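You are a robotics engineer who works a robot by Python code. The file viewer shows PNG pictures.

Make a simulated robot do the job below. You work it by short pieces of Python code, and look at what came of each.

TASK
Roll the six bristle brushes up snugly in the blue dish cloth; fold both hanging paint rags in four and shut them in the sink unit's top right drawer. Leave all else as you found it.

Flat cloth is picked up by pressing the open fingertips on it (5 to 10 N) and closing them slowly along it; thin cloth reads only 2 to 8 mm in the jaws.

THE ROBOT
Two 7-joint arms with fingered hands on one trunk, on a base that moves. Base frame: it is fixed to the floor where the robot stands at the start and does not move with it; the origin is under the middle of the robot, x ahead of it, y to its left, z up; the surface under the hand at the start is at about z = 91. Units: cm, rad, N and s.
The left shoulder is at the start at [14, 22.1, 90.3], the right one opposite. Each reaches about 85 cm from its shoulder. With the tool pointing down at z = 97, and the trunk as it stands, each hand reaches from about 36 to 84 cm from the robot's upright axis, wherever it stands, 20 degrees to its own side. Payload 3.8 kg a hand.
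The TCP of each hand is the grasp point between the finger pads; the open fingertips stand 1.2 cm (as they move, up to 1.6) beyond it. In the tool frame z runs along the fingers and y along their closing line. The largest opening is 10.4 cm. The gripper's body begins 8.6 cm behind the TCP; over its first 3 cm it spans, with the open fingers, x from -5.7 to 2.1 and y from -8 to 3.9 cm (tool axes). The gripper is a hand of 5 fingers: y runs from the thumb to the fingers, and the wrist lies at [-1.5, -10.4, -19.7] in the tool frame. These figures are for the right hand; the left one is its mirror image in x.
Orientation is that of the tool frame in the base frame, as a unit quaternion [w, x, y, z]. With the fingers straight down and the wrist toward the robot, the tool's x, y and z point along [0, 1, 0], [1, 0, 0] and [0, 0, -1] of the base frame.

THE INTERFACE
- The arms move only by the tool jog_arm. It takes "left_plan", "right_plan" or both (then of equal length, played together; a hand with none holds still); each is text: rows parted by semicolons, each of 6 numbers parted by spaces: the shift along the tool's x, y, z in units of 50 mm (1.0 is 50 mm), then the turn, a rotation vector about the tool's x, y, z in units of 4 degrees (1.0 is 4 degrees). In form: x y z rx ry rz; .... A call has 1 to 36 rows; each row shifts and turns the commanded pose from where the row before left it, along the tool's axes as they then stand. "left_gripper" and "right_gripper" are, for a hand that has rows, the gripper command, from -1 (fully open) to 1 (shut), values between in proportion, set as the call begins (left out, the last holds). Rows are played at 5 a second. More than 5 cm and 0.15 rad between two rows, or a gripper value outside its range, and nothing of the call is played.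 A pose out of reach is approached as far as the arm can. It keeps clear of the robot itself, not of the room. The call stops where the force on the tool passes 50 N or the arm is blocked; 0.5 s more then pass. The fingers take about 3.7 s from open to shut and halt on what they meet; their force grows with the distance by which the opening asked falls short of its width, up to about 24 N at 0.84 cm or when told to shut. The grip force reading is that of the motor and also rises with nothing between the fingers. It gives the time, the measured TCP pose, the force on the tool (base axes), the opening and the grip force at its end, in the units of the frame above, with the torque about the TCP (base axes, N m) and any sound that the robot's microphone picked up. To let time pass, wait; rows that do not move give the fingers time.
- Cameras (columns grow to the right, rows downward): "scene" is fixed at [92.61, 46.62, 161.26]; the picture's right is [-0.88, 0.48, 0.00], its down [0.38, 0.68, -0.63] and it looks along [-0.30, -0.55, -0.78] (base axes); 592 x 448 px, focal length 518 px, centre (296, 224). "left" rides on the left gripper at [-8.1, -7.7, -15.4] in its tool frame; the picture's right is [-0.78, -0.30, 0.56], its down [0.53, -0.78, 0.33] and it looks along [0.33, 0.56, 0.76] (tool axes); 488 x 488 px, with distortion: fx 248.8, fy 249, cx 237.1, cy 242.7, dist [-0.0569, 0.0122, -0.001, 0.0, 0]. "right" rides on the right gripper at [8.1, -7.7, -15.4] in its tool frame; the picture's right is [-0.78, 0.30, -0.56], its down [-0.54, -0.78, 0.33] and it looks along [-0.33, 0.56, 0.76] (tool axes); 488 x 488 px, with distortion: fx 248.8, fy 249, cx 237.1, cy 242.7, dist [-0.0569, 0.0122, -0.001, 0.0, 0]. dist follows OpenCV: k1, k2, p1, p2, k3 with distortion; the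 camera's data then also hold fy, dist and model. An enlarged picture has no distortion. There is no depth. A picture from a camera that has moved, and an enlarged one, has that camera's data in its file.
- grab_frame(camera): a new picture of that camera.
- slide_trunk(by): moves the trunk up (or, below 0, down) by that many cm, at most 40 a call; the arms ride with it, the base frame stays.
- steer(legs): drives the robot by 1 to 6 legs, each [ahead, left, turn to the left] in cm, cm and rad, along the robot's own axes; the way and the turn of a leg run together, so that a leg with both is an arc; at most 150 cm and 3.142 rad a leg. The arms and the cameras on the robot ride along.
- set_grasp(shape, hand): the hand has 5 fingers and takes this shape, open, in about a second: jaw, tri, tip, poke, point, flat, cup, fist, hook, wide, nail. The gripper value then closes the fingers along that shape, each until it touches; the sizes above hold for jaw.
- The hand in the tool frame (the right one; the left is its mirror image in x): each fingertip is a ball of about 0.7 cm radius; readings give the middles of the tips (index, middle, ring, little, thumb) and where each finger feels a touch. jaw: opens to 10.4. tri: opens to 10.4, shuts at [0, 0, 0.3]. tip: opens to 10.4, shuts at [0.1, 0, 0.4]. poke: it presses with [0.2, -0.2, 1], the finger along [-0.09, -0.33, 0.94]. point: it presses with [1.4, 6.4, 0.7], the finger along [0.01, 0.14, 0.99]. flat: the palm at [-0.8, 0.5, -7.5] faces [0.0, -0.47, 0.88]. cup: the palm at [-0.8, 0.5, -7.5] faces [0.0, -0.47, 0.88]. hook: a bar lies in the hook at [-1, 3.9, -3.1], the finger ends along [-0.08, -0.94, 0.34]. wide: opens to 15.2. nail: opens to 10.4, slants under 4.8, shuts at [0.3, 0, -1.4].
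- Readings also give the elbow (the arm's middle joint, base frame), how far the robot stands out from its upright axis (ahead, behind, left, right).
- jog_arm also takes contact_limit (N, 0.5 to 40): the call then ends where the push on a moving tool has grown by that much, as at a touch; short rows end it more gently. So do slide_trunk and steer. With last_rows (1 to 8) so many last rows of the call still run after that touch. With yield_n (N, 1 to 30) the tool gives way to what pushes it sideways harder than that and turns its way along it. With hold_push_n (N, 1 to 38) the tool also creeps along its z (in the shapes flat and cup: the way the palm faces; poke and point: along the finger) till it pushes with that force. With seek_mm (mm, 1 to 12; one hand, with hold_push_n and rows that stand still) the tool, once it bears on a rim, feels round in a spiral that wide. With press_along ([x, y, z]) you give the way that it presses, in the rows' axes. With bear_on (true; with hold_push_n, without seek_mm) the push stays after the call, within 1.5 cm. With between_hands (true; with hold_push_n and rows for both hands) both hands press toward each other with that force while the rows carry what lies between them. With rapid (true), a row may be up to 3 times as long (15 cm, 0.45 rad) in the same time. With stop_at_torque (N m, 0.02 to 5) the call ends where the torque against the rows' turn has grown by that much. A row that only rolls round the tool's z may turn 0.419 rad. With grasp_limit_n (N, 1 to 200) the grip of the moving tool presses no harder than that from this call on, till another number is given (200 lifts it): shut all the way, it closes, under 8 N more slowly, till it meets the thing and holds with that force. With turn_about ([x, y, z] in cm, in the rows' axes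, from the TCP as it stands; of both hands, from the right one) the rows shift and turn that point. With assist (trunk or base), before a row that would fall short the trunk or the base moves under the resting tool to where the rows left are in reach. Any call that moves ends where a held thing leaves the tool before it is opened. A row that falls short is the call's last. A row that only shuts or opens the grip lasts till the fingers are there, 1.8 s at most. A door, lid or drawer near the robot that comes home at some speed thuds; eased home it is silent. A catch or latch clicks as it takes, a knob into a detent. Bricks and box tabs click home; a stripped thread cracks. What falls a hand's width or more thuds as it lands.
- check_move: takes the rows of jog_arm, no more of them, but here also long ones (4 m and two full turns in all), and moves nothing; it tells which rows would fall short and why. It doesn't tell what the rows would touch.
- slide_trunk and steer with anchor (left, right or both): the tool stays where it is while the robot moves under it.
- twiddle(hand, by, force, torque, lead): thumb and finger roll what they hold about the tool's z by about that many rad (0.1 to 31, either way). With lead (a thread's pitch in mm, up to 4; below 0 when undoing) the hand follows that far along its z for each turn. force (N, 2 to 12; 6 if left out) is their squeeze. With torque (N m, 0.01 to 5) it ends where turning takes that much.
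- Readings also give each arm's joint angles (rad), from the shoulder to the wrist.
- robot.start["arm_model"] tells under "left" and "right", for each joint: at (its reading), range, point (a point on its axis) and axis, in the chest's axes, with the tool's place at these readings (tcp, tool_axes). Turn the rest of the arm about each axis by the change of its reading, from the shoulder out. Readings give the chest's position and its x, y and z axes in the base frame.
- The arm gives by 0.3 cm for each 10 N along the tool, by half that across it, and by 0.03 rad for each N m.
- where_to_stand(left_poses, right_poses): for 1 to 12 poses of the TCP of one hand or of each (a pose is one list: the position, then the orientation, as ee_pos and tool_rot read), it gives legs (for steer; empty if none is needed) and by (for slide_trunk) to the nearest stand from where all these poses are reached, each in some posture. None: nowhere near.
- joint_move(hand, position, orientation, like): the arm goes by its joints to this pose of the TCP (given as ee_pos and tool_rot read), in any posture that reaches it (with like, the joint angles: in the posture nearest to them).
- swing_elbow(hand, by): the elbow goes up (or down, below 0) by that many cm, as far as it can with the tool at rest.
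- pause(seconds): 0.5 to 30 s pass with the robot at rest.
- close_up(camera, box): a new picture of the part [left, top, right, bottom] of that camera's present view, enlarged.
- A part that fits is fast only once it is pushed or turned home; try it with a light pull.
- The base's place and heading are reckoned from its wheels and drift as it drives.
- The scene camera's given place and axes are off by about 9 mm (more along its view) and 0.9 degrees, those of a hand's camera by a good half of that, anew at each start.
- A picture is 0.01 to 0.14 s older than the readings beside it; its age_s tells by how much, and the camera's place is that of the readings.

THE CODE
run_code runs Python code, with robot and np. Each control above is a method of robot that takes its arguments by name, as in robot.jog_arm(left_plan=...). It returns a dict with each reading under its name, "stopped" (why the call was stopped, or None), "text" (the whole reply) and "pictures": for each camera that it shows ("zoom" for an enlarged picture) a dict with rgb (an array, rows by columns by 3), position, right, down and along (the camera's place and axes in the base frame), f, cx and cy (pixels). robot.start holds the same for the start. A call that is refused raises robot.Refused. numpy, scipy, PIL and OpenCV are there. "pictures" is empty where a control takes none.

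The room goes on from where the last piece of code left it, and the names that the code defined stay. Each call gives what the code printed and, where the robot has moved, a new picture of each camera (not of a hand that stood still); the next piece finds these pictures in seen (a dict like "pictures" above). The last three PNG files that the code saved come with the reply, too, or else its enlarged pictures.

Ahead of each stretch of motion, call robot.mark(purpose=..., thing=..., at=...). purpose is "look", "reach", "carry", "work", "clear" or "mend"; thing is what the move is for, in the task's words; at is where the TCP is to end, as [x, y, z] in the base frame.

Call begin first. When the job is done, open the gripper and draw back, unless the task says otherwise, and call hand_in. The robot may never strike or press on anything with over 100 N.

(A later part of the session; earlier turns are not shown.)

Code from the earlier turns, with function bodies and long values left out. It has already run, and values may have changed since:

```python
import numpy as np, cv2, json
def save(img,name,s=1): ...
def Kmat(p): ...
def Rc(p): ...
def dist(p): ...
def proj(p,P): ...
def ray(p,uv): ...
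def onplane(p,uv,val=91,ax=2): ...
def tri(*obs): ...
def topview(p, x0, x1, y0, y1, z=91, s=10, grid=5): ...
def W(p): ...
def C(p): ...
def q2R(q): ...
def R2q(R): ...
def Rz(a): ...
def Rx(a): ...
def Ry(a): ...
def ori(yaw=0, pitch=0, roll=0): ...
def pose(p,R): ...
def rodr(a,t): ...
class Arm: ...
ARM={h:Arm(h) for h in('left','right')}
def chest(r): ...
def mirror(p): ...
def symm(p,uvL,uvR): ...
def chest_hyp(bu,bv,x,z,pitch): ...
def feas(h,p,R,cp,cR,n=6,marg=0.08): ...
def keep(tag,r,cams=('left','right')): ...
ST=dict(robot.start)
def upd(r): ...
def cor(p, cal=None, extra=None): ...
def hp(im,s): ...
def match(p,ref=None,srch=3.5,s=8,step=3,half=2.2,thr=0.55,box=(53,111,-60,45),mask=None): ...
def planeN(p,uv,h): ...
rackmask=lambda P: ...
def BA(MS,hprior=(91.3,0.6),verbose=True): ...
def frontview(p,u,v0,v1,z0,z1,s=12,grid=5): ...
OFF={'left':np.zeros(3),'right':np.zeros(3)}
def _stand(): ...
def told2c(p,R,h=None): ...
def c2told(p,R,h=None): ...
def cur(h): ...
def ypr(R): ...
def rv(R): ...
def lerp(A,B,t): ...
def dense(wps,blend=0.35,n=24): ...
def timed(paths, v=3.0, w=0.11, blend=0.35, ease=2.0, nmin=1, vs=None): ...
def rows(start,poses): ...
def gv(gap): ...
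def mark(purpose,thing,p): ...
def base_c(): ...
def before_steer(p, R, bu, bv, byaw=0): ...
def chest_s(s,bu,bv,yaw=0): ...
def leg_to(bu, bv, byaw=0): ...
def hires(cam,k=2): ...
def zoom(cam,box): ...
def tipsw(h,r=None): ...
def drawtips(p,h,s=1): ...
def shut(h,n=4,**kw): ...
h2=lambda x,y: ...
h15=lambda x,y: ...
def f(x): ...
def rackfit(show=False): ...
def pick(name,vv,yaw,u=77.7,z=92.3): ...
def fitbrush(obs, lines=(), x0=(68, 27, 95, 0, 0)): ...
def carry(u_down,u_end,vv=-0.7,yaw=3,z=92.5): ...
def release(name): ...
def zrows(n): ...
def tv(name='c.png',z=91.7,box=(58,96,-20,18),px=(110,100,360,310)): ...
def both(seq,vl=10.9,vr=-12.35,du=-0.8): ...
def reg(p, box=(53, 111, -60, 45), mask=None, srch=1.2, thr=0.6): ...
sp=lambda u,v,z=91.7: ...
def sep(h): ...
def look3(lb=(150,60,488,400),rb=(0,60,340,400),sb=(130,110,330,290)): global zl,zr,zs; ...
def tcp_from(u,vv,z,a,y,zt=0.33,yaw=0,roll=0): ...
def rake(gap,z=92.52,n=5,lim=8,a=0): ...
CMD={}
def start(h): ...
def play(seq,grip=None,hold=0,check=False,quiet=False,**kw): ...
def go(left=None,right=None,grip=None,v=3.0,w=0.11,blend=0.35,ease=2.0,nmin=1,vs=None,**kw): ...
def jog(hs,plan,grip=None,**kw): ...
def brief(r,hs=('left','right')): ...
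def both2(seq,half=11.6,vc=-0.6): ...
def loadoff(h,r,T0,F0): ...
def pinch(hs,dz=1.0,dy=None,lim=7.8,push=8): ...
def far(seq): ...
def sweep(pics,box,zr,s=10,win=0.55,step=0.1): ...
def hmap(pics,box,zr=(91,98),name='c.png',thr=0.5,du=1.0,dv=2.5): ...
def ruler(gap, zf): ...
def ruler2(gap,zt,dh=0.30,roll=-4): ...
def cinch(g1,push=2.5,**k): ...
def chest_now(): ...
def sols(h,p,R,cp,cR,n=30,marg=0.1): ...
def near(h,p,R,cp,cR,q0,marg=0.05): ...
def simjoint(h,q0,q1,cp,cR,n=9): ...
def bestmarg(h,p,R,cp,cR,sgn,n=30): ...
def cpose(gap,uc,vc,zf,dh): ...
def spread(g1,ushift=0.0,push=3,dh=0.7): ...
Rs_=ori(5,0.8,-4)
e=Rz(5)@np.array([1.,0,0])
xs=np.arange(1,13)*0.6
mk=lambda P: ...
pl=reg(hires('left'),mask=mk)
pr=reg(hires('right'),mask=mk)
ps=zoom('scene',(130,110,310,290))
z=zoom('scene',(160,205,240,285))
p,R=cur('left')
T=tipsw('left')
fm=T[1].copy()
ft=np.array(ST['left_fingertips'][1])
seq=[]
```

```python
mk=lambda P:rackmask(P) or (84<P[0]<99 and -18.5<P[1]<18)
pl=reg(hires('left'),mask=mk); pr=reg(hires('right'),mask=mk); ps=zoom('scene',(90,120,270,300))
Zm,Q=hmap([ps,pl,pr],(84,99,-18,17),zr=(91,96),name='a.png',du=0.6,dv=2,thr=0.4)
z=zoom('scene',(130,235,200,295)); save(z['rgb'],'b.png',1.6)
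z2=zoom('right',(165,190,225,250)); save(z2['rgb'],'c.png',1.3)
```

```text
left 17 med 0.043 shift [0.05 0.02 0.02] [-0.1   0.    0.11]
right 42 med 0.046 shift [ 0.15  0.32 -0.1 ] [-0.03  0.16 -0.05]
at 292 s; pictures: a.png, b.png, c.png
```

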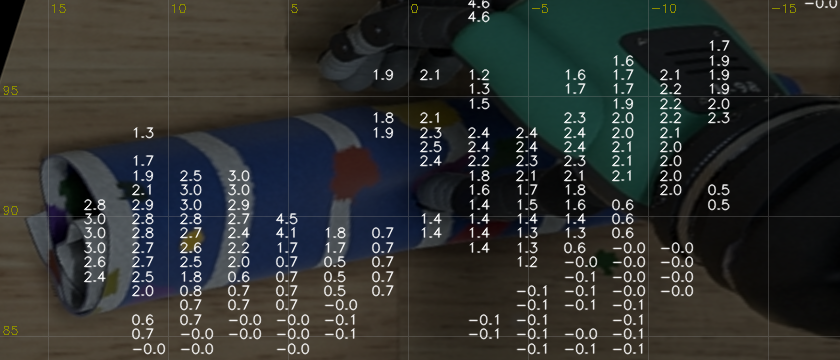

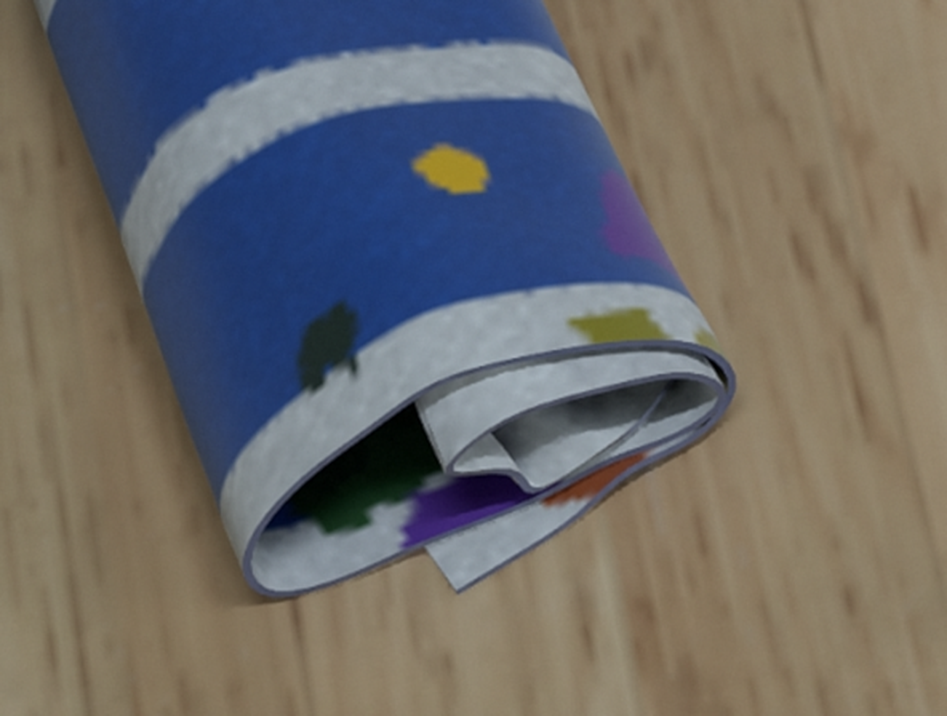

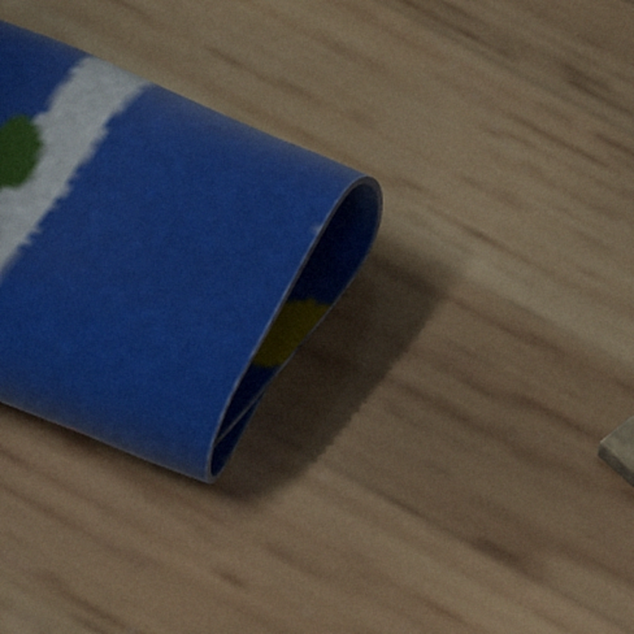

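```python
cp,cR=chest_now(); qR=np.array(ST['right_joint angles']); print(qR)
for tgt,yw,pt in(((85,-20,130),15,52),((85,-20,124),15,55)):
    a=ARM['right']; L_=[]
    for q,el,w in sols('right',tgt,ori(yw,pt,0),cp,cR,n=60):
        if q[5]>0: continue
        P=np.array([cp+cR@a.fk(qR+(q-qR)*t)[0] for t in np.linspace(0,1,14)])
        L_.append((np.linalg.norm(np.diff(P,axis=0),axis=1).sum(),q,el))
    L_.sort(key=lambda x:x[0])
    for l in L_[:4]: print(round(l[0],1),l[1].round(2),l[2].round(0))
    simjoint('right',qR,L_[0][1],cp,cR)
```

```text
[ 1.429  1.166 -1.161  1.581 -1.422  1.047 -2.822]
38.5 [ 2.76  0.98 -2.47  1.93  0.4  -0.41  1.71] [ 37. -46. 135.]
38.6 [ 2.75  0.99 -2.45  1.93  0.41 -0.41  1.7 ] [ 37. -46. 135.]
41.5 [ 2.39  1.13 -2.01  1.93  0.6  -0.51  1.31] [ 39. -47. 129.]
41.6 [ 2.38  1.13 -1.99  1.93  0.6  -0.52  1.3 ] [ 39. -47. 129.]
0.0 tcp [ 80. -27. 107.] z [-0.08  0.42 -0.91] box [ 70. -39. 106.] [ 85. -27. 128.] elbow [ 41. -48. 118.]
0.12 tcp [ 81. -19. 114.] z [-0.04  0.83 -0.56] box [ 72. -35. 112.] [ 86. -18. 135.] elbow [ 41. -48. 120.]
0.25 tcp [ 82. -14. 122.] z [ 0.08  0.99 -0.07] box [ 71. -33. 115.] [ 86. -13. 138.] elbow [ 42. -47. 122.]
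0.38 tcp [ 83. -12. 128.] z [0.34 0.88 0.34] box [ 70. -35. 120.] [ 85. -11. 134.] elbow [ 42. -47. 124.]
0.5 tcp [ 85. -13. 131.] z [0.66 0.57 0.49] box [ 69. -35. 123.] [ 86. -10. 133.] elbow [ 42. -47. 126.]
0.62 tcp [ 86. -14. 132.] z [0.92 0.24 0.32] box [ 68. -31. 121.] [ 87. -10. 133.] elbow [ 41. -46. 129.]
0.75 tcp [ 86. -16. 131.] z [ 1.    0.03 -0.06] box [ 67. -27. 120.] [ 88. -12. 138.] elbow [ 40. -46. 131.]
0.88 tcp [ 86. -17. 130.] z [ 0.9   0.03 -0.43] box [ 63. -27. 125.] [ 87. -13. 139.] elbow [ 39. -46. 133.]
1.0 tcp [ 85. -20. 130.] z [ 0.76  0.2  -0.62] box [ 63. -27. 128.] [ 87. -15. 138.] elbow [ 37. -46. 135.]
32.6 [ 2.58  1.07 -2.43  2.02 -0.03 -0.51  1.98] [ 38. -47. 131.]
32.9 [ 2.44  1.13 -2.26  2.02  0.06 -0.51  1.82] [ 38. -48. 129.]
37.8 [ 1.77  1.22 -1.5   2.02  0.28 -0.56  1.35] [ 39. -49. 122.]
38.4 [ 1.7   1.22 -1.42  2.02  0.3  -0.56  1.32] [ 40. -49. 121.]
0.0 tcp [ 80. -27. 107.] z [-0.08  0.42 -0.91] box [ 70. -39. 106.] [ 85. -27. 128.] elbow [ 41. -48. 118.]
0.12 tcp [ 81. -20. 113.] z [-0.02  0.82 -0.57] box [ 71. -36. 111.] [ 86. -19. 134.] elbow [ 41. -48. 120.]
0.25 tcp [ 83. -15. 119.] z [ 0.14  0.98 -0.11] box [ 71. -33. 113.] [ 86. -14. 136.] elbow [ 42. -48. 121.]
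0.38 tcp [ 84. -14. 124.] z [0.4  0.86 0.3 ] box [ 70. -36. 116.] [ 86. -13. 132.] elbow [ 42. -47. 123.]
0.5 tcp [ 86. -14. 126.] z [0.71 0.54 0.45] box [ 69. -37. 119.] [ 86. -12. 129.] elbow [ 41. -47. 125.]
0.62 tcp [ 86. -16. 127.] z [0.94 0.19 0.29] box [ 68. -33. 117.] [ 88. -11. 128.] elbow [ 41. -47. 126.]
0.75 tcp [ 86. -17. 125.] z [ 1.   -0.01 -0.07] box [ 67. -27. 115.] [ 88. -13. 132.] elbow [ 40. -47. 128.]
0.88 tcp [ 86. -18. 124.] z [ 0.91  0.01 -0.42] box [ 63. -27. 118.] [ 87. -14. 133.] elbow [ 39. -47. 130.]
1.0 tcp [ 85. -20. 124.] z [ 0.79  0.21 -0.57] box [ 62. -27. 122.] [ 87. -15. 132.] elbow [ 38. -47. 131.]
at 292 s; pictures: none, as the robot has not moved
```

```python
p,R=cur('left')
PLp=np.array([85,5.5,128.]); RLp=ori(-15,52,0); PRp=np.array([85,-19.5,126.]); RRp=ori(15,54,0)
wp=[(p+[-0.1,0,3.5],ori(5,-4,-4)),(np.array([88,3,112.]),ori(-3,22,-2)),(PLp,RLp)]
go(left=wp,check=True)
mark('clear','blue dish cloth',p+[0,0,3.5])
seq=timed({'left':[(p,R)]+wp},v=3.2,w=0.1,blend=0.35,ease=3,vs=[1.0,3.2,3.2])
mark('reach','green paint rag',PLp)
r=play(seq,grip={'left':3.6})
q,e_,el,w=near('right',PRp,RRp,cp,cR,[1.77,1.15,-1.5,2.02,0.28,-0.56,1.35]); print(q.round(2),e_,el.round(0))
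mark('reach','green paint rag',PRp)
pt,Rt=c2told(PRp,RRp,'right')
r=upd(robot.joint_move(hand='right',position=[float(x) for x in pt],orientation=[float(x) for x in R2q(Rt)],like=[float(x) for x in q])); CMD.pop('right',None); brief(r)
print(ST['right_elbow'],ST['left_elbow'])
```

```text
check 15 rows: every row is in reach
stopped: None t 295.6
  left uvz [ 85.01   5.49 127.95] ypr [-14.9  52.2   0.4] F [-0.6 -0.1 -0.4] gap 3.55 grip 0.0 q [ 1.57  0.74 -1.13  1.93  0.36 -1.    1.1 ]
[ 1.85  1.19 -1.52  2.    0.41 -0.58  1.27] 0.0051756013630620615 [ 40. -48. 123.]
stopped: None t 300.4
  left uvz [ 85.03   5.49 127.9 ] ypr [-14.8  52.2   0.3] F [-0.9 -0.3 -0.3] gap 3.55 grip 0.1 q [ 1.57  0.74 -1.13  1.93  0.35 -1.    1.1 ]
  right uvz [ 85.03 -19.48 125.95] ypr [15.  53.9  0. ] F [ 0.7 -0.3  1.1] gap 3.17 grip 0.1 q [ 1.9   1.2  -1.58  2.    0.39 -0.57  1.3 ]
[29.58, -55.3, 123.5] [57.1, 28.91, 119.5]
at 300 s; pictures: scene, right, left
```

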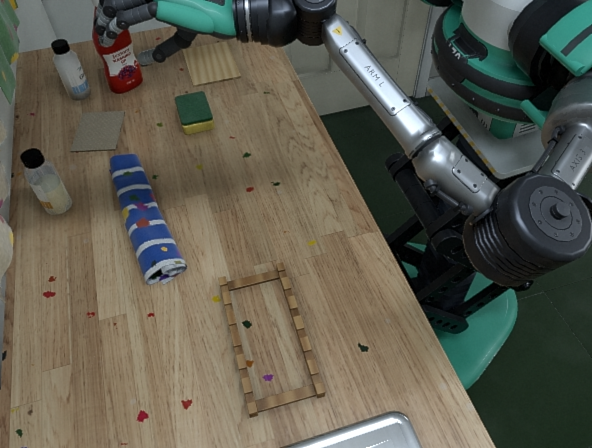

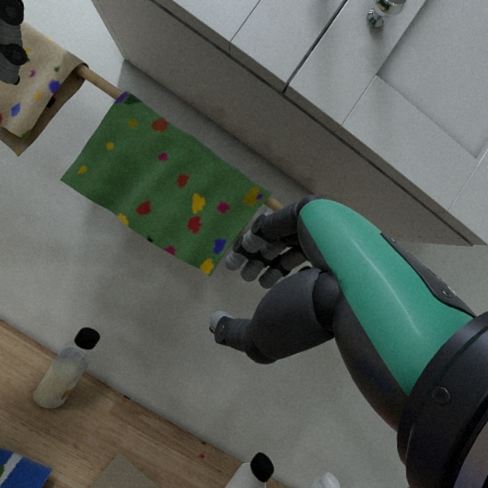

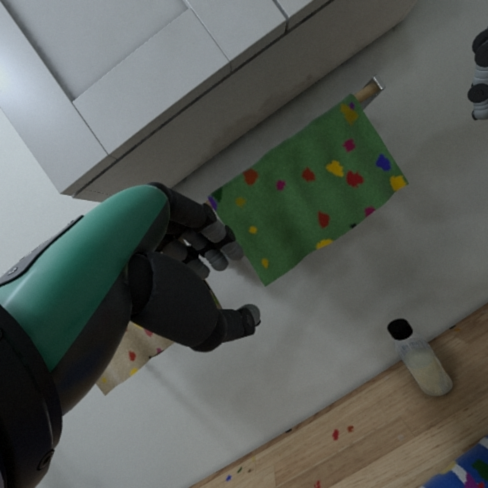

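```python
GL=hires('left',3); GR=hires('right',3)
zl=zoom('left',(190,60,430,300)); zr=zoom('right',(0,20,290,310))
save(zl['rgb'],'a.png',2); save(zr['rgb'],'b.png',2)
z=zoom('scene',(90,130,230,300)); save(z['rgb'],'c.png',1.5)
print(zl['rgb'].shape,zr['rgb'].shape,GL['rgb'].shape)
```

```text
(488, 488, 3) (488, 488, 3) (1464, 1464, 3)
at 300 s; pictures: a.png, b.png, c.png
```

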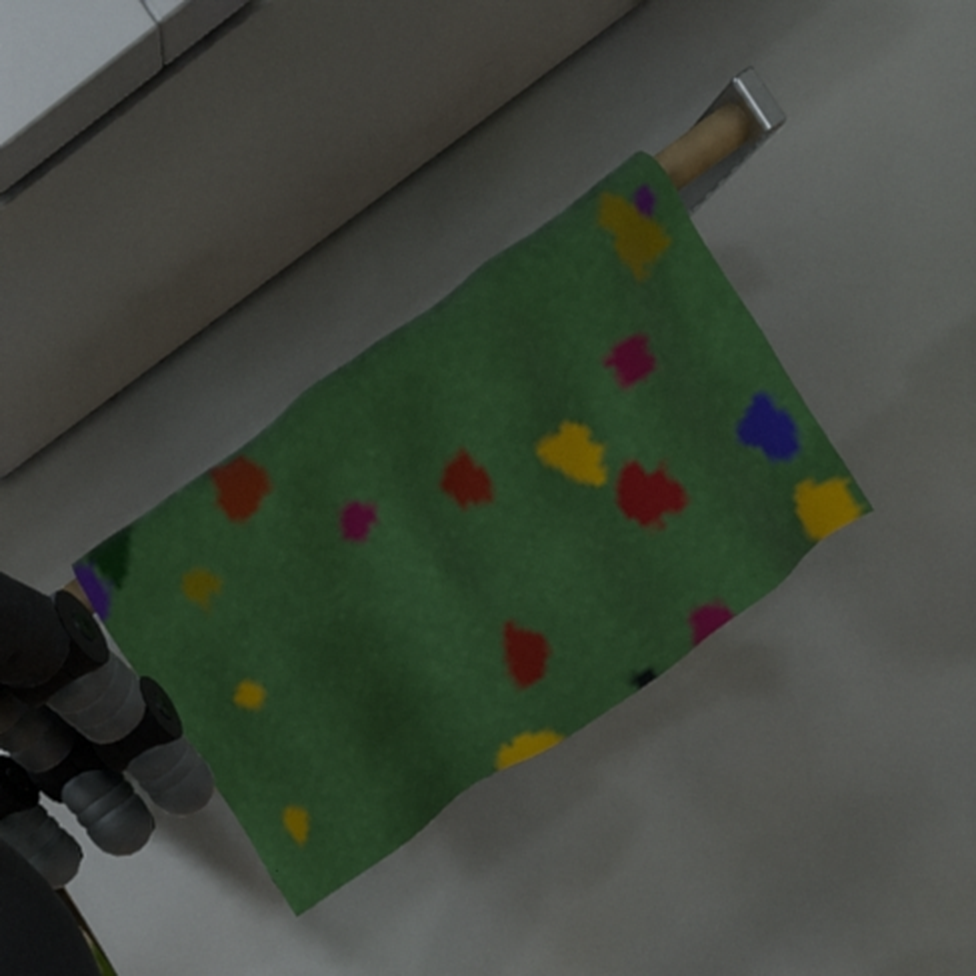

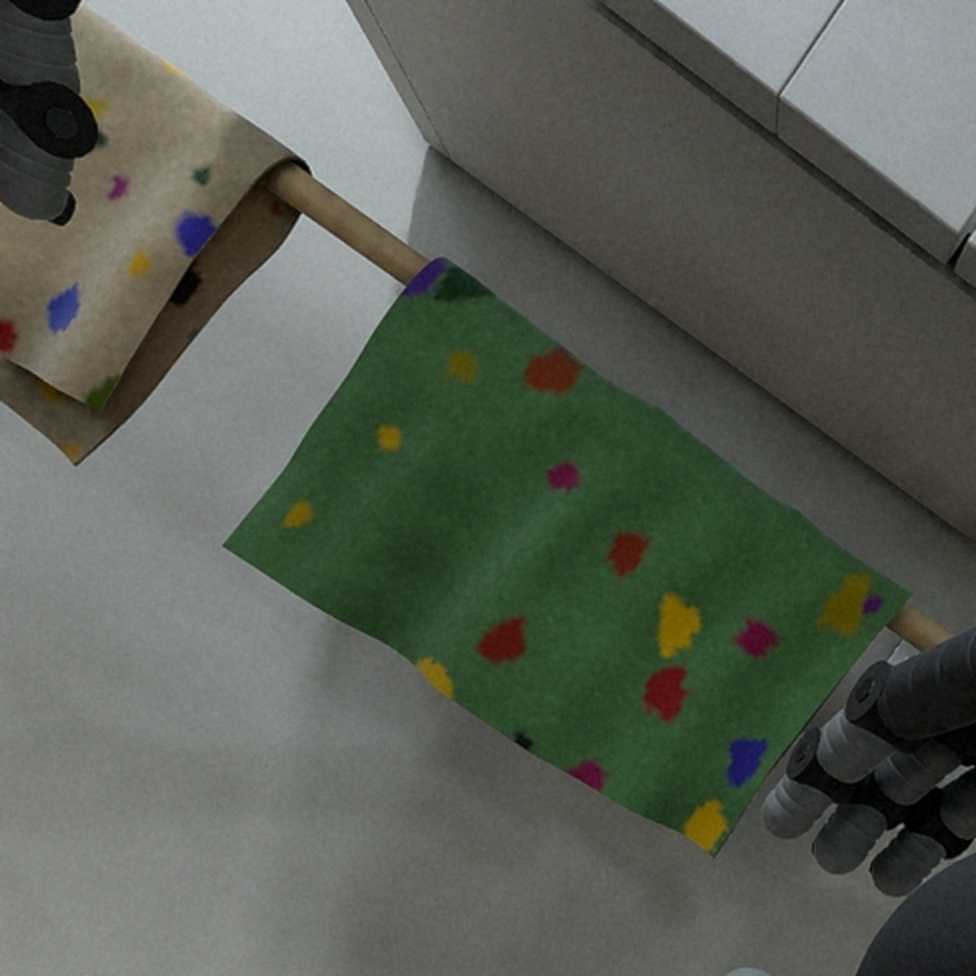

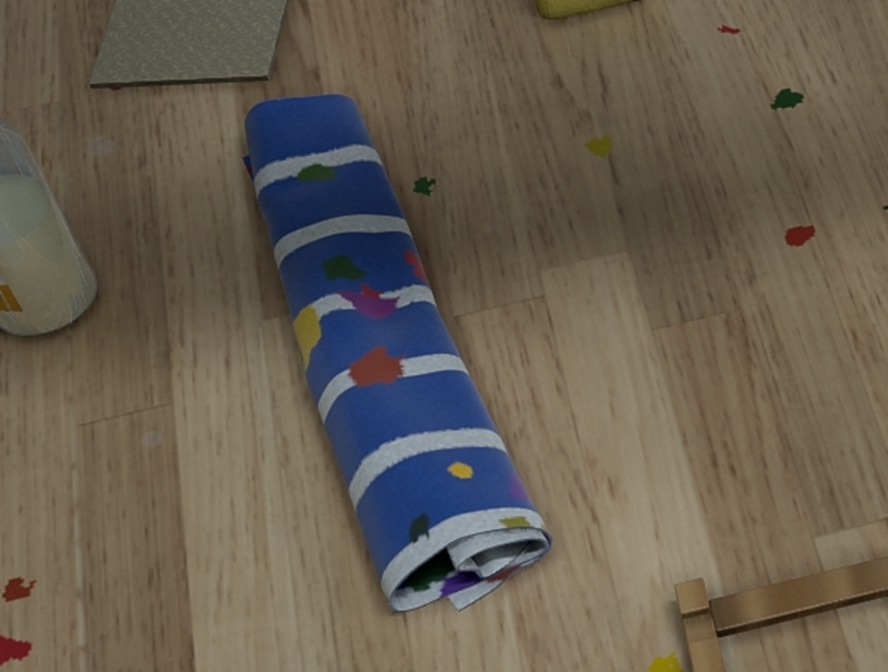

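```python
cl,cr_=cor(zl),cor(zr); h2=lambda x,y:(x/2-0.25,y/2-0.25)
pairs={'LL':((297,915),(223,546)),'LR':((872,510),(715,857)),'redTop':((241,488),(553,372)),'mag1':((358,521),(563,476)),'red2':((466,481),(628,553)),'mag2':((631,359),(757,638)),'purple':((645,200),(873,604)),
 'olive':((201,587),(462,366)),'yel1':((249,694),(389,437)),'yel2':((297,823),(298,514)),'blue':((769,428),(746,762)),'red3':((526,654),(503,641)),'TL':((73,565),(441,258)),'TR':((642,152),(910,596))}
GP={}
for k,(a,b) in pairs.items():
    GP[k]=tri((cl,h2(*a)),(cr_,h2(*b))); print(k,GP[k])
print(cl['position'],cr_['position'])
save(frontview(cor(GL),99.8,-26,14,118,142,24,2),'a.png'); save(frontview(cor(GR),99.8,-24,30,118,142,18,2),'b.png')
save(np.hstack([GL['rgb'][:732:1,:1464],]),'c.png')
```

```text
LL (array([100.75,   5.45, 122.63]), array([0., 0.]))
LR (array([100.73, -18.18, 123.09]), array([0.12, 0.12]))
redTop (array([100.17,  -1.52, 135.96]), array([0.07, 0.07]))
mag1 (array([100.31,  -4.1 , 132.76]), array([0.08, 0.08]))
red2 (array([100.73,  -7.9 , 131.73]), array([0.08, 0.08]))
mag2 (array([100.29, -14.36, 131.85]), array([0.1, 0.1]))
purple (array([100.36, -17.58, 135.84]), array([0.14, 0.14]))
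olive (array([100.19,   1.52, 134.04]), array([0.06, 0.06]))
yel1 (array([100.24,   2.3 , 130.06]), array([0.02, 0.02]))
yel2 (array([100.31,   3.53, 125.42]), array([0.03, 0.03]))
blue (array([100.75, -16.96, 127.27]), array([0.07, 0.07]))
red3 (array([ 99.8 ,  -6.01, 125.83]), array([0.06, 0.06]))
TL (array([100.51,   4.69, 137.22]), array([0., 0.]))
TR (array([101.05, -18.75, 137.25]), array([0.1, 0.1]))
[ 66.83686714   2.18486843 130.84435191] [ 66.78539252 -15.68501477 129.0685323 ]
at 300 s; pictures: a.png, b.png, c.png
```

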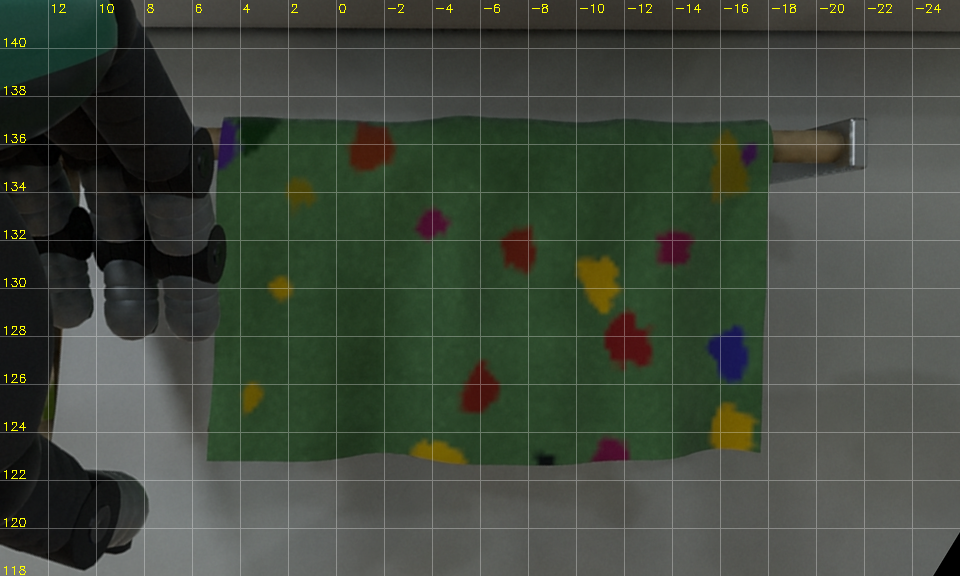

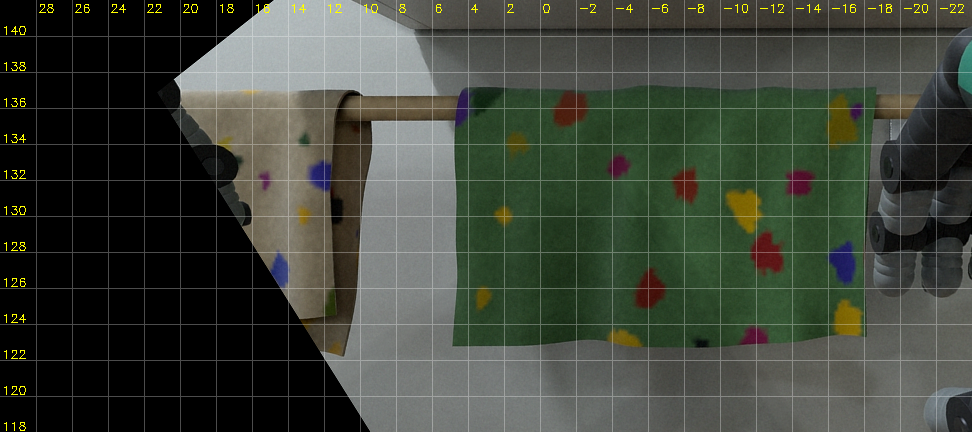

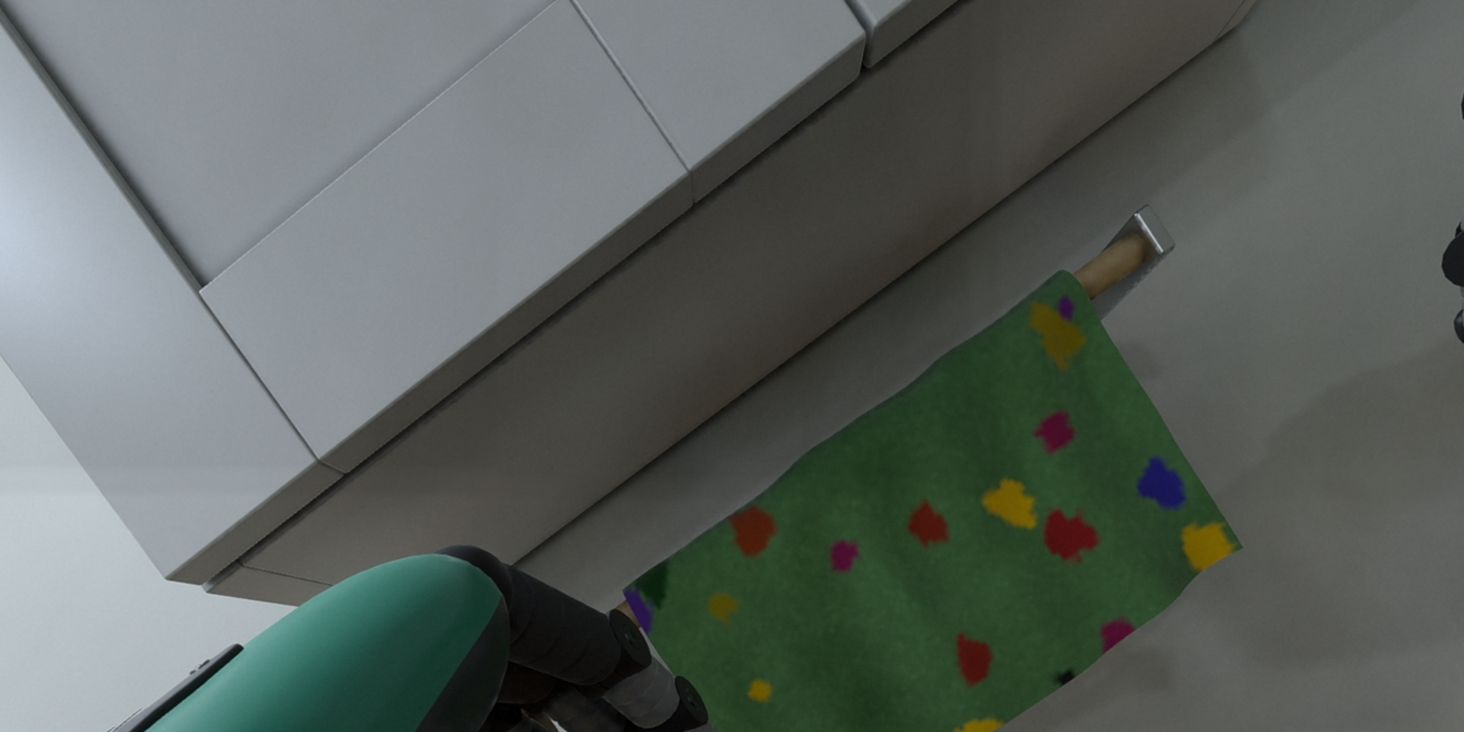

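```python
cG=cor(GL)
print(tri((cG,(691,172)),(cr_,h2(779,95))))
print(tri((cG,(693,203)),(cr_,h2(777,133))))
print(tri((cG,(864,36)),(cr_,h2(967,232))))
print('left corner',onplane(cG,(167,578),82.0,0), 'rear corner',onplane(cr_,h2(430,147),114.4,0))
save(GR['rgb'][:800],'a.png')
```

```text
(array([ 92.42,  -5.69, 145.43]), array([0.13, 0.13]))
(array([ 94.12,  -5.66, 145.5 ]), array([0.12, 0.12]))
(array([ 92.84, -12.79, 145.79]), array([0.25, 0.25]))
left corner [ 82.          10.94263927 139.53386638] rear corner [114.4         16.92991753 145.30613627]
at 300 s; pictures: a.png
```

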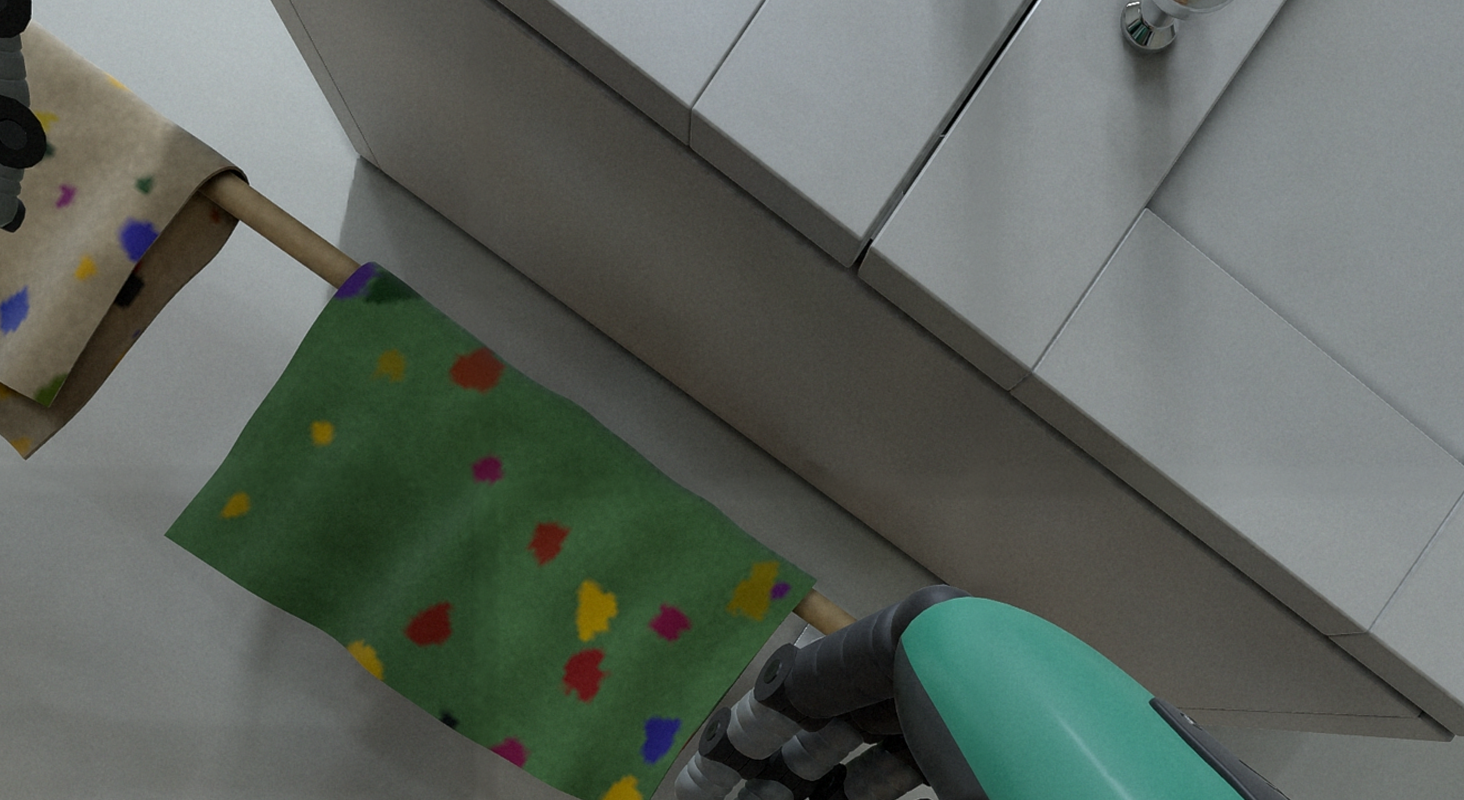

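```python
z1=zoom('right',(190,195,270,285)); save(z1['rgb'],'a.png',1.8)
z2=zoom('scene',(0,0,100,300)); save(z2['rgb'],'b.png',2); print(z2['rgb'].shape)
z3=zoom('left',(80,300,190,410)); save(z3['rgb'],'c.png',1.5)
cs=cor(z2)
for P in([100.75,5.45,122.63],[100.73,-18.18,123.09],[100.2,11.7,124.3],[100.2,34,124],[102,5.4,123],[102,34,122]): print(P,(proj(cs,np.array(P))*2).round(0))
```

```text
(448, 592, 3)
[100.75, 5.45, 122.63] [ 29. 317.]
[100.73, -18.18, 123.09] [43. 23.]
[100.2, 11.7, 124.3] [ 18. 379.]
[100.2, 34, 124] [ -8. 871.]
[102, 5.4, 123] [ -8. 315.]
[102, 34, 122] [-41. 923.]
at 300 s; pictures: a.png, b.png, c.png
```

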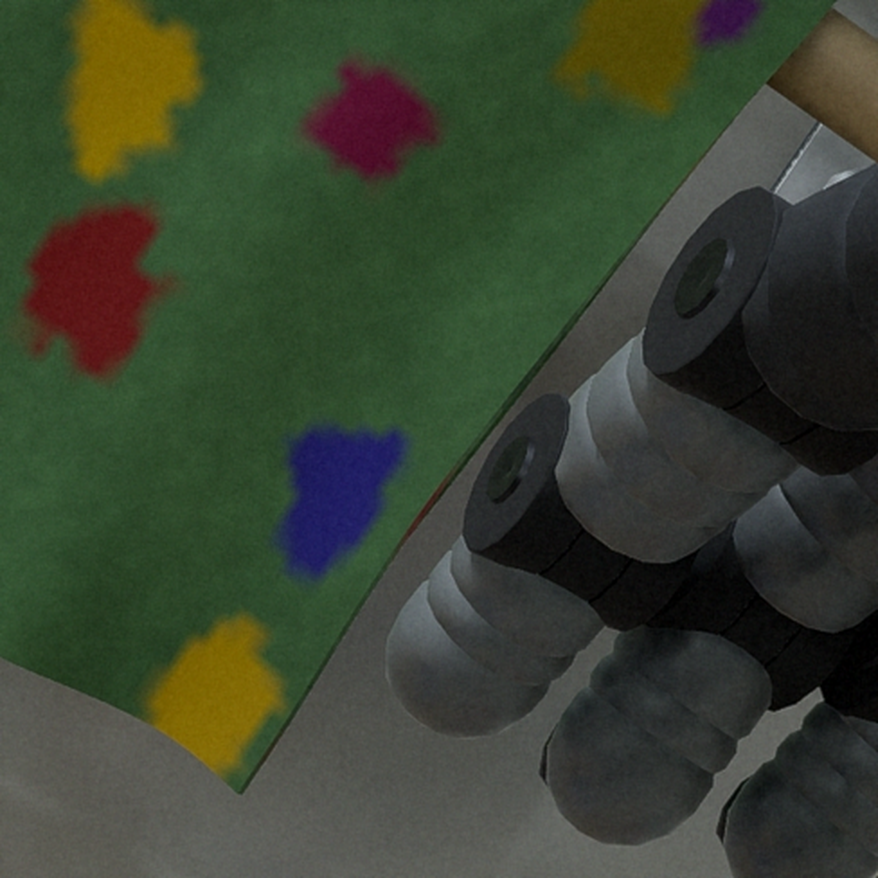

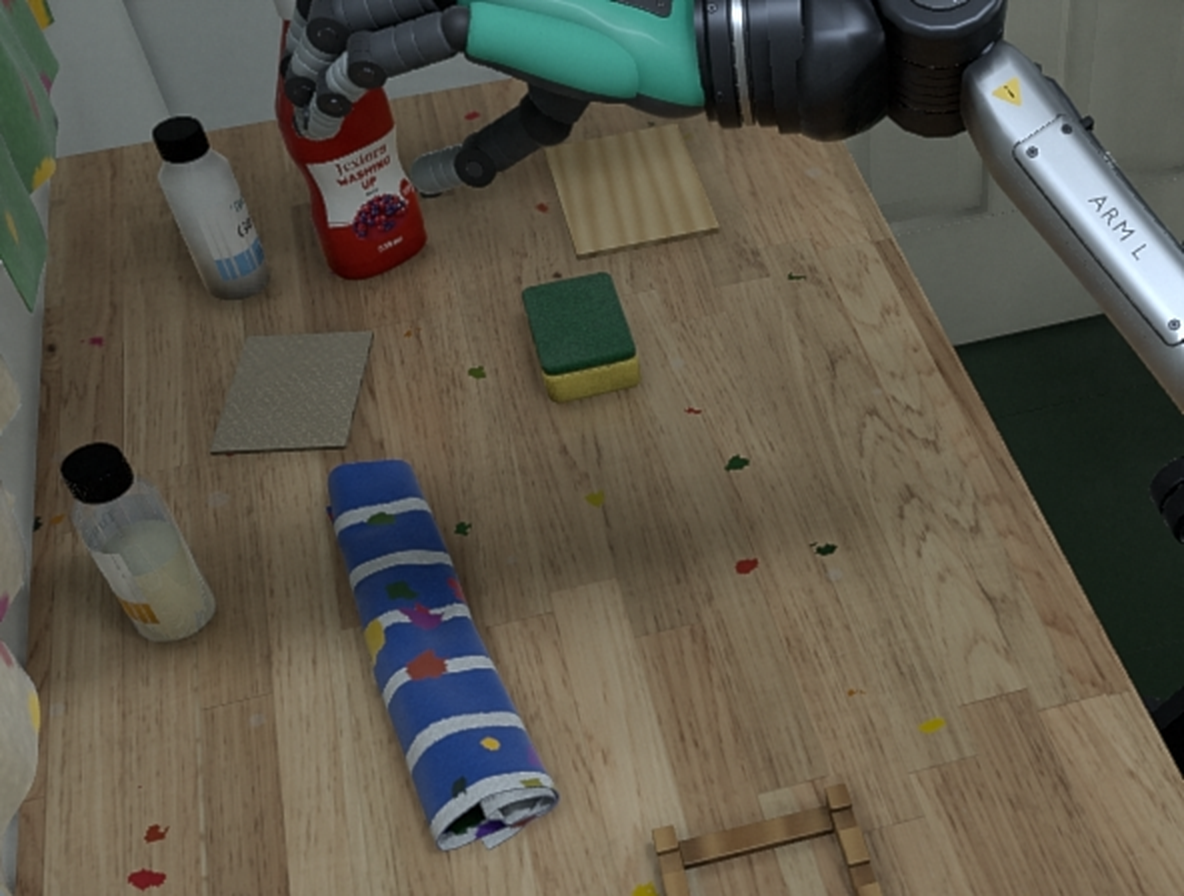

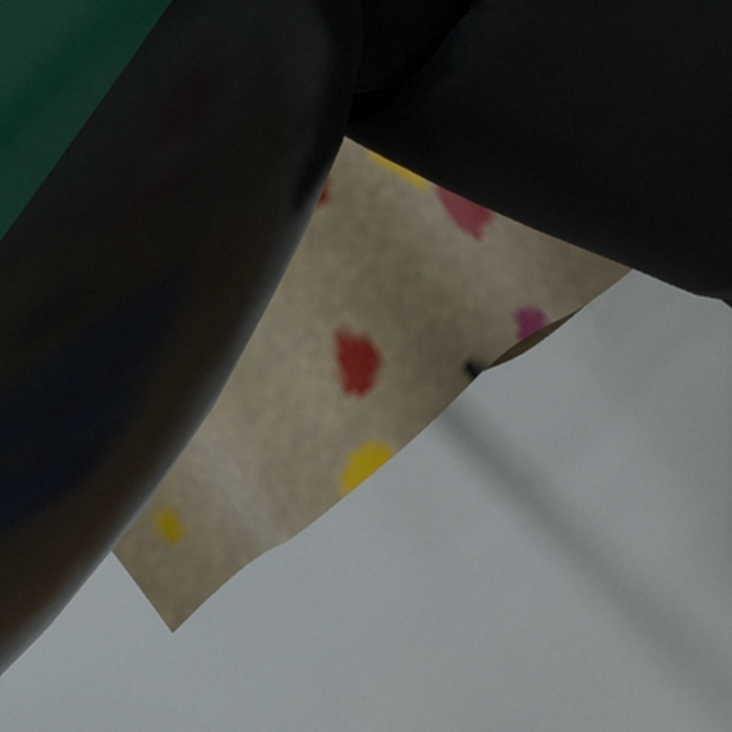

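```python
PIT=68
RR={'left':ori(-10,PIT,0),'right':ori(10,PIT,0)}
RAIL={'left':np.array([101.15,2.4,136.13]),'right':np.array([101.15,-15.9,136.38])}
def railpose(h,y=0,z=0):
    # hand pose with the rail's axis at tool y, and z beyond the tips' middles
    return (RAIL[h]-RR[h]@np.array([0,y,0.35+z]),RR[h])
print(OFF)
lw=[railpose('left',0,4.0)]; rw=[railpose('right',0,4.0)]
go(left=lw+[railpose('left',0,-0.9)],right=rw+[railpose('right',0,-0.9)],check=True)
mark('reach','green paint rag',lw[0][0])
r=go(left=lw,right=rw,grip={'left':3.3,'right':3.3},v=2.6,ease=2.5,hold=1)
print(tipsw('left').round(2),tipsw('right').round(2))
zl=zoom('left',(150,60,488,400)); zr=zoom('right',(0,60,340,400)); save(zl['rgb'],'a.png',2); save(zr['rgb'],'b.png',2)
```

```text
{'left': array([0., 0., 0.]), 'right': array([0., 0., 0.])}
check 10 rows: every row is in reach
stopped: None t 302.9
  left uvz [ 97.13   3.01 137.74] ypr [-9.6 68.2  0.1] F [-0.9 -0.4  0.1] gap 3.26 grip 0.2 q [ 1.66  0.36 -1.1   1.31 -0.02 -0.72  1.19]
  right uvz [ 97.18 -16.6  138.07] ypr [10.1 68.1  0.1] F [ 0.7 -0.1  1.5] gap 3.26 grip 0.0 q [ 1.91  0.74 -1.48  1.4   0.11 -0.5   1.46]
[[ 98.3    2.21 139.89]
 [ 98.55   3.89 139.86]
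 [ 98.54   5.55 140.02]
 [ 97.72   7.25 140.65]
 [ 96.44   3.14 135.42]] [[ 98.34 -15.77 140.2 ]
 [ 98.64 -17.47 140.18]
 [ 98.6  -19.13 140.35]
 [ 97.78 -20.81 140.89]
 [ 96.58 -16.69 135.67]]
at 303 s; pictures: scene, right, left, a.png, b.png
```

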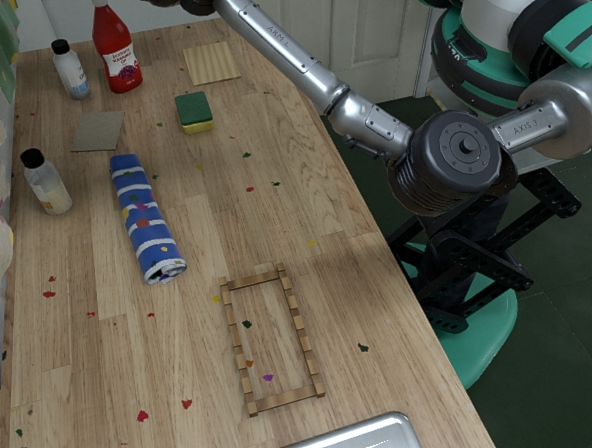

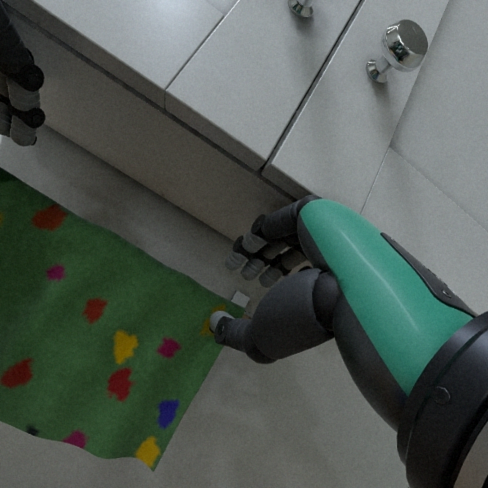

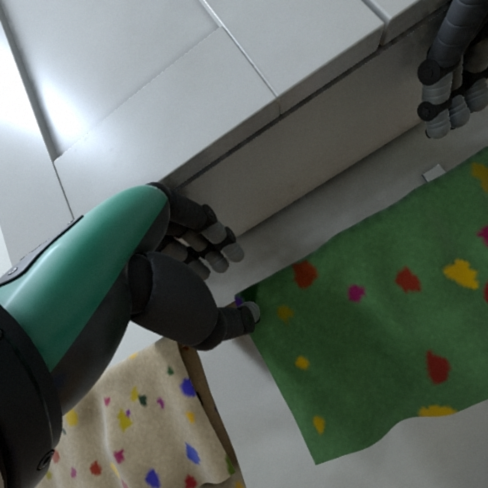

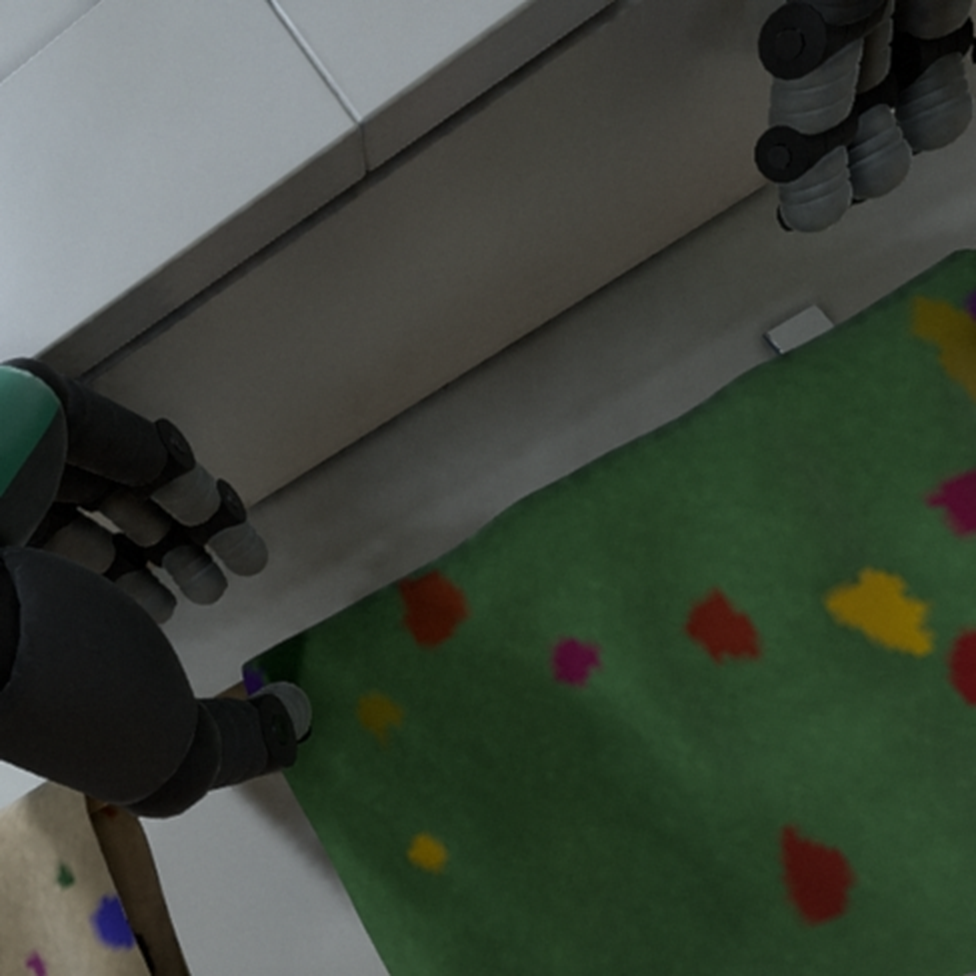

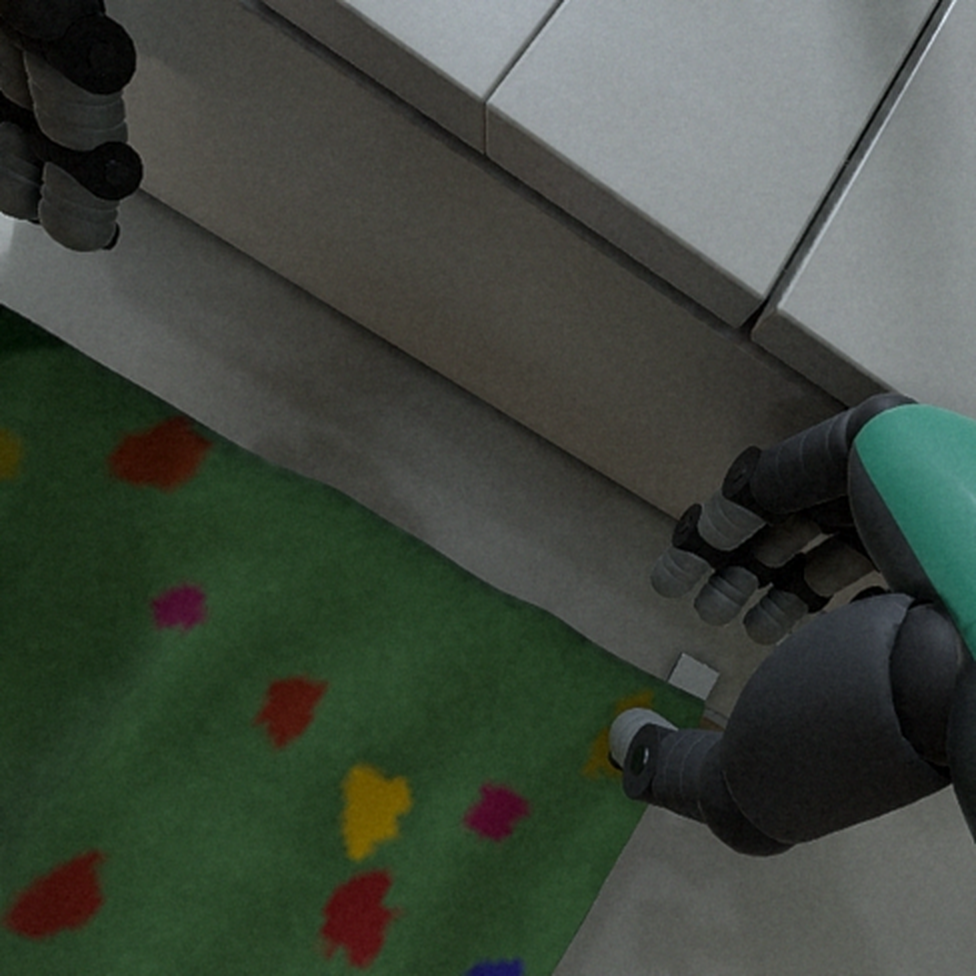

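```python
cl2,cr2=cor(zl),cor(zr)
near_l={'redTop':(433,608),'mag1':(577,661),'red2':(724,627),'olive':(380,715),'yel1':(427,852),'red3':(817,878)}
near_r={'redTop':(162,455),'mag1':(181,606),'red2':(290,709),'mag2':(497,811),'red3':(58,897)}
for k in ['redTop','mag1','red2','olive','yel1','red3','mag2']:
    o=[]
    if k in near_l: o.append(('L-L',tri((cl,h2(*pairs[k][0])),(cl2,h2(*near_l[k])))))
    if k in near_r: o.append(('R-R',tri((cr_,h2(*pairs[k][1])),(cr2,h2(*near_r[k])))))
    if k in near_l and k in near_r: o.append(('L-R',tri((cl2,h2(*near_l[k])),(cr2,h2(*near_r[k])))))
    print(k,GP[k][0],o)
print('cupboard',tri((cl2,h2(361,122)),(cr2,h2(486,103))))
for nm,c,uv in(('L top',cl2,(300,633)),('L top',cl2,(460,545)),('R top',cr2,(640,668)),('R top',cr2,(480,575))): print(nm,onplane(c,h2(*uv),101.1,0).round(2))
print('L edge',onplane(cl2,h2(285,772),100.2,0).round(2),onplane(cl2,h2(243,665),100.8,0).round(2),'R edge',onplane(cr2,h2(703,704),101.1,0).round(2),onplane(cr2,h2(648,805),100.3,0).round(2))
# fingertips as each camera sees them, against the told ones
save(drawtips(zl,'left'),'a.png',2); save(drawtips(zr,'right'),'b.png',2)
```

```text
redTop [100.17  -1.52 135.96] [('L-L', (array([ 99.75,  -1.49, 135.8 ]), array([0.04, 0.04]))), ('R-R', (array([ 99.98,  -1.73, 135.98]), array([0.12, 0.12]))), ('L-R', (array([100.77,  -1.51, 135.85]), array([0.08, 0.08])))]
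mag1 [100.31  -4.1  132.76] [('L-L', (array([ 99.8 ,  -4.05, 132.63]), array([0.06, 0.06]))), ('R-R', (array([100.05,  -4.34, 132.81]), array([0.13, 0.13]))), ('L-R', (array([100.86,  -4.21, 132.55]), array([0.11, 0.11])))]
red2 [100.73  -7.9  131.73] [('L-L', (array([ 99.88,  -7.69, 131.63]), array([0.05, 0.05]))), ('R-R', (array([ 99.98,  -8.17, 131.77]), array([0.09, 0.09]))), ('L-R', (array([101.15,  -8.09, 131.43]), array([0.07, 0.07])))]
olive [100.19   1.52 134.04] [('L-L', (array([ 99.76,   1.49, 133.89]), array([0.06, 0.06])))]
yel1 [100.24   2.3  130.06] [('L-L', (array([ 99.7 ,   2.27, 130.02]), array([0.04, 0.04])))]
red3 [ 99.8   -6.01 125.83] [('L-L', (array([ 99.12,  -5.86, 125.87]), array([0.02, 0.02]))), ('R-R', (array([ 99.42,  -6.24, 125.94]), array([0.11, 0.11]))), ('L-R', (array([100.39,  -6.11, 125.33]), array([0.1, 0.1])))]
mag2 [100.29 -14.36 131.85] [('R-R', (array([ 99.54, -14.46, 131.92]), array([0.07, 0.07])))]
cupboard (array([ 92.67,  -5.81, 145.54]), array([0.1, 0.1]))
L top [101.1    2.59 137.17]
L top [101.1   -3.25 137.02]
R top [101.1  -16.5  137.37]
R top [101.1  -10.56 137.41]
L edge [100.2    5.   133.67] [100.8    4.74 137.19] R edge [101.1  -19.   137.37] [100.3  -18.65 133.87]
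at 303 s; pictures: a.png, b.png
```

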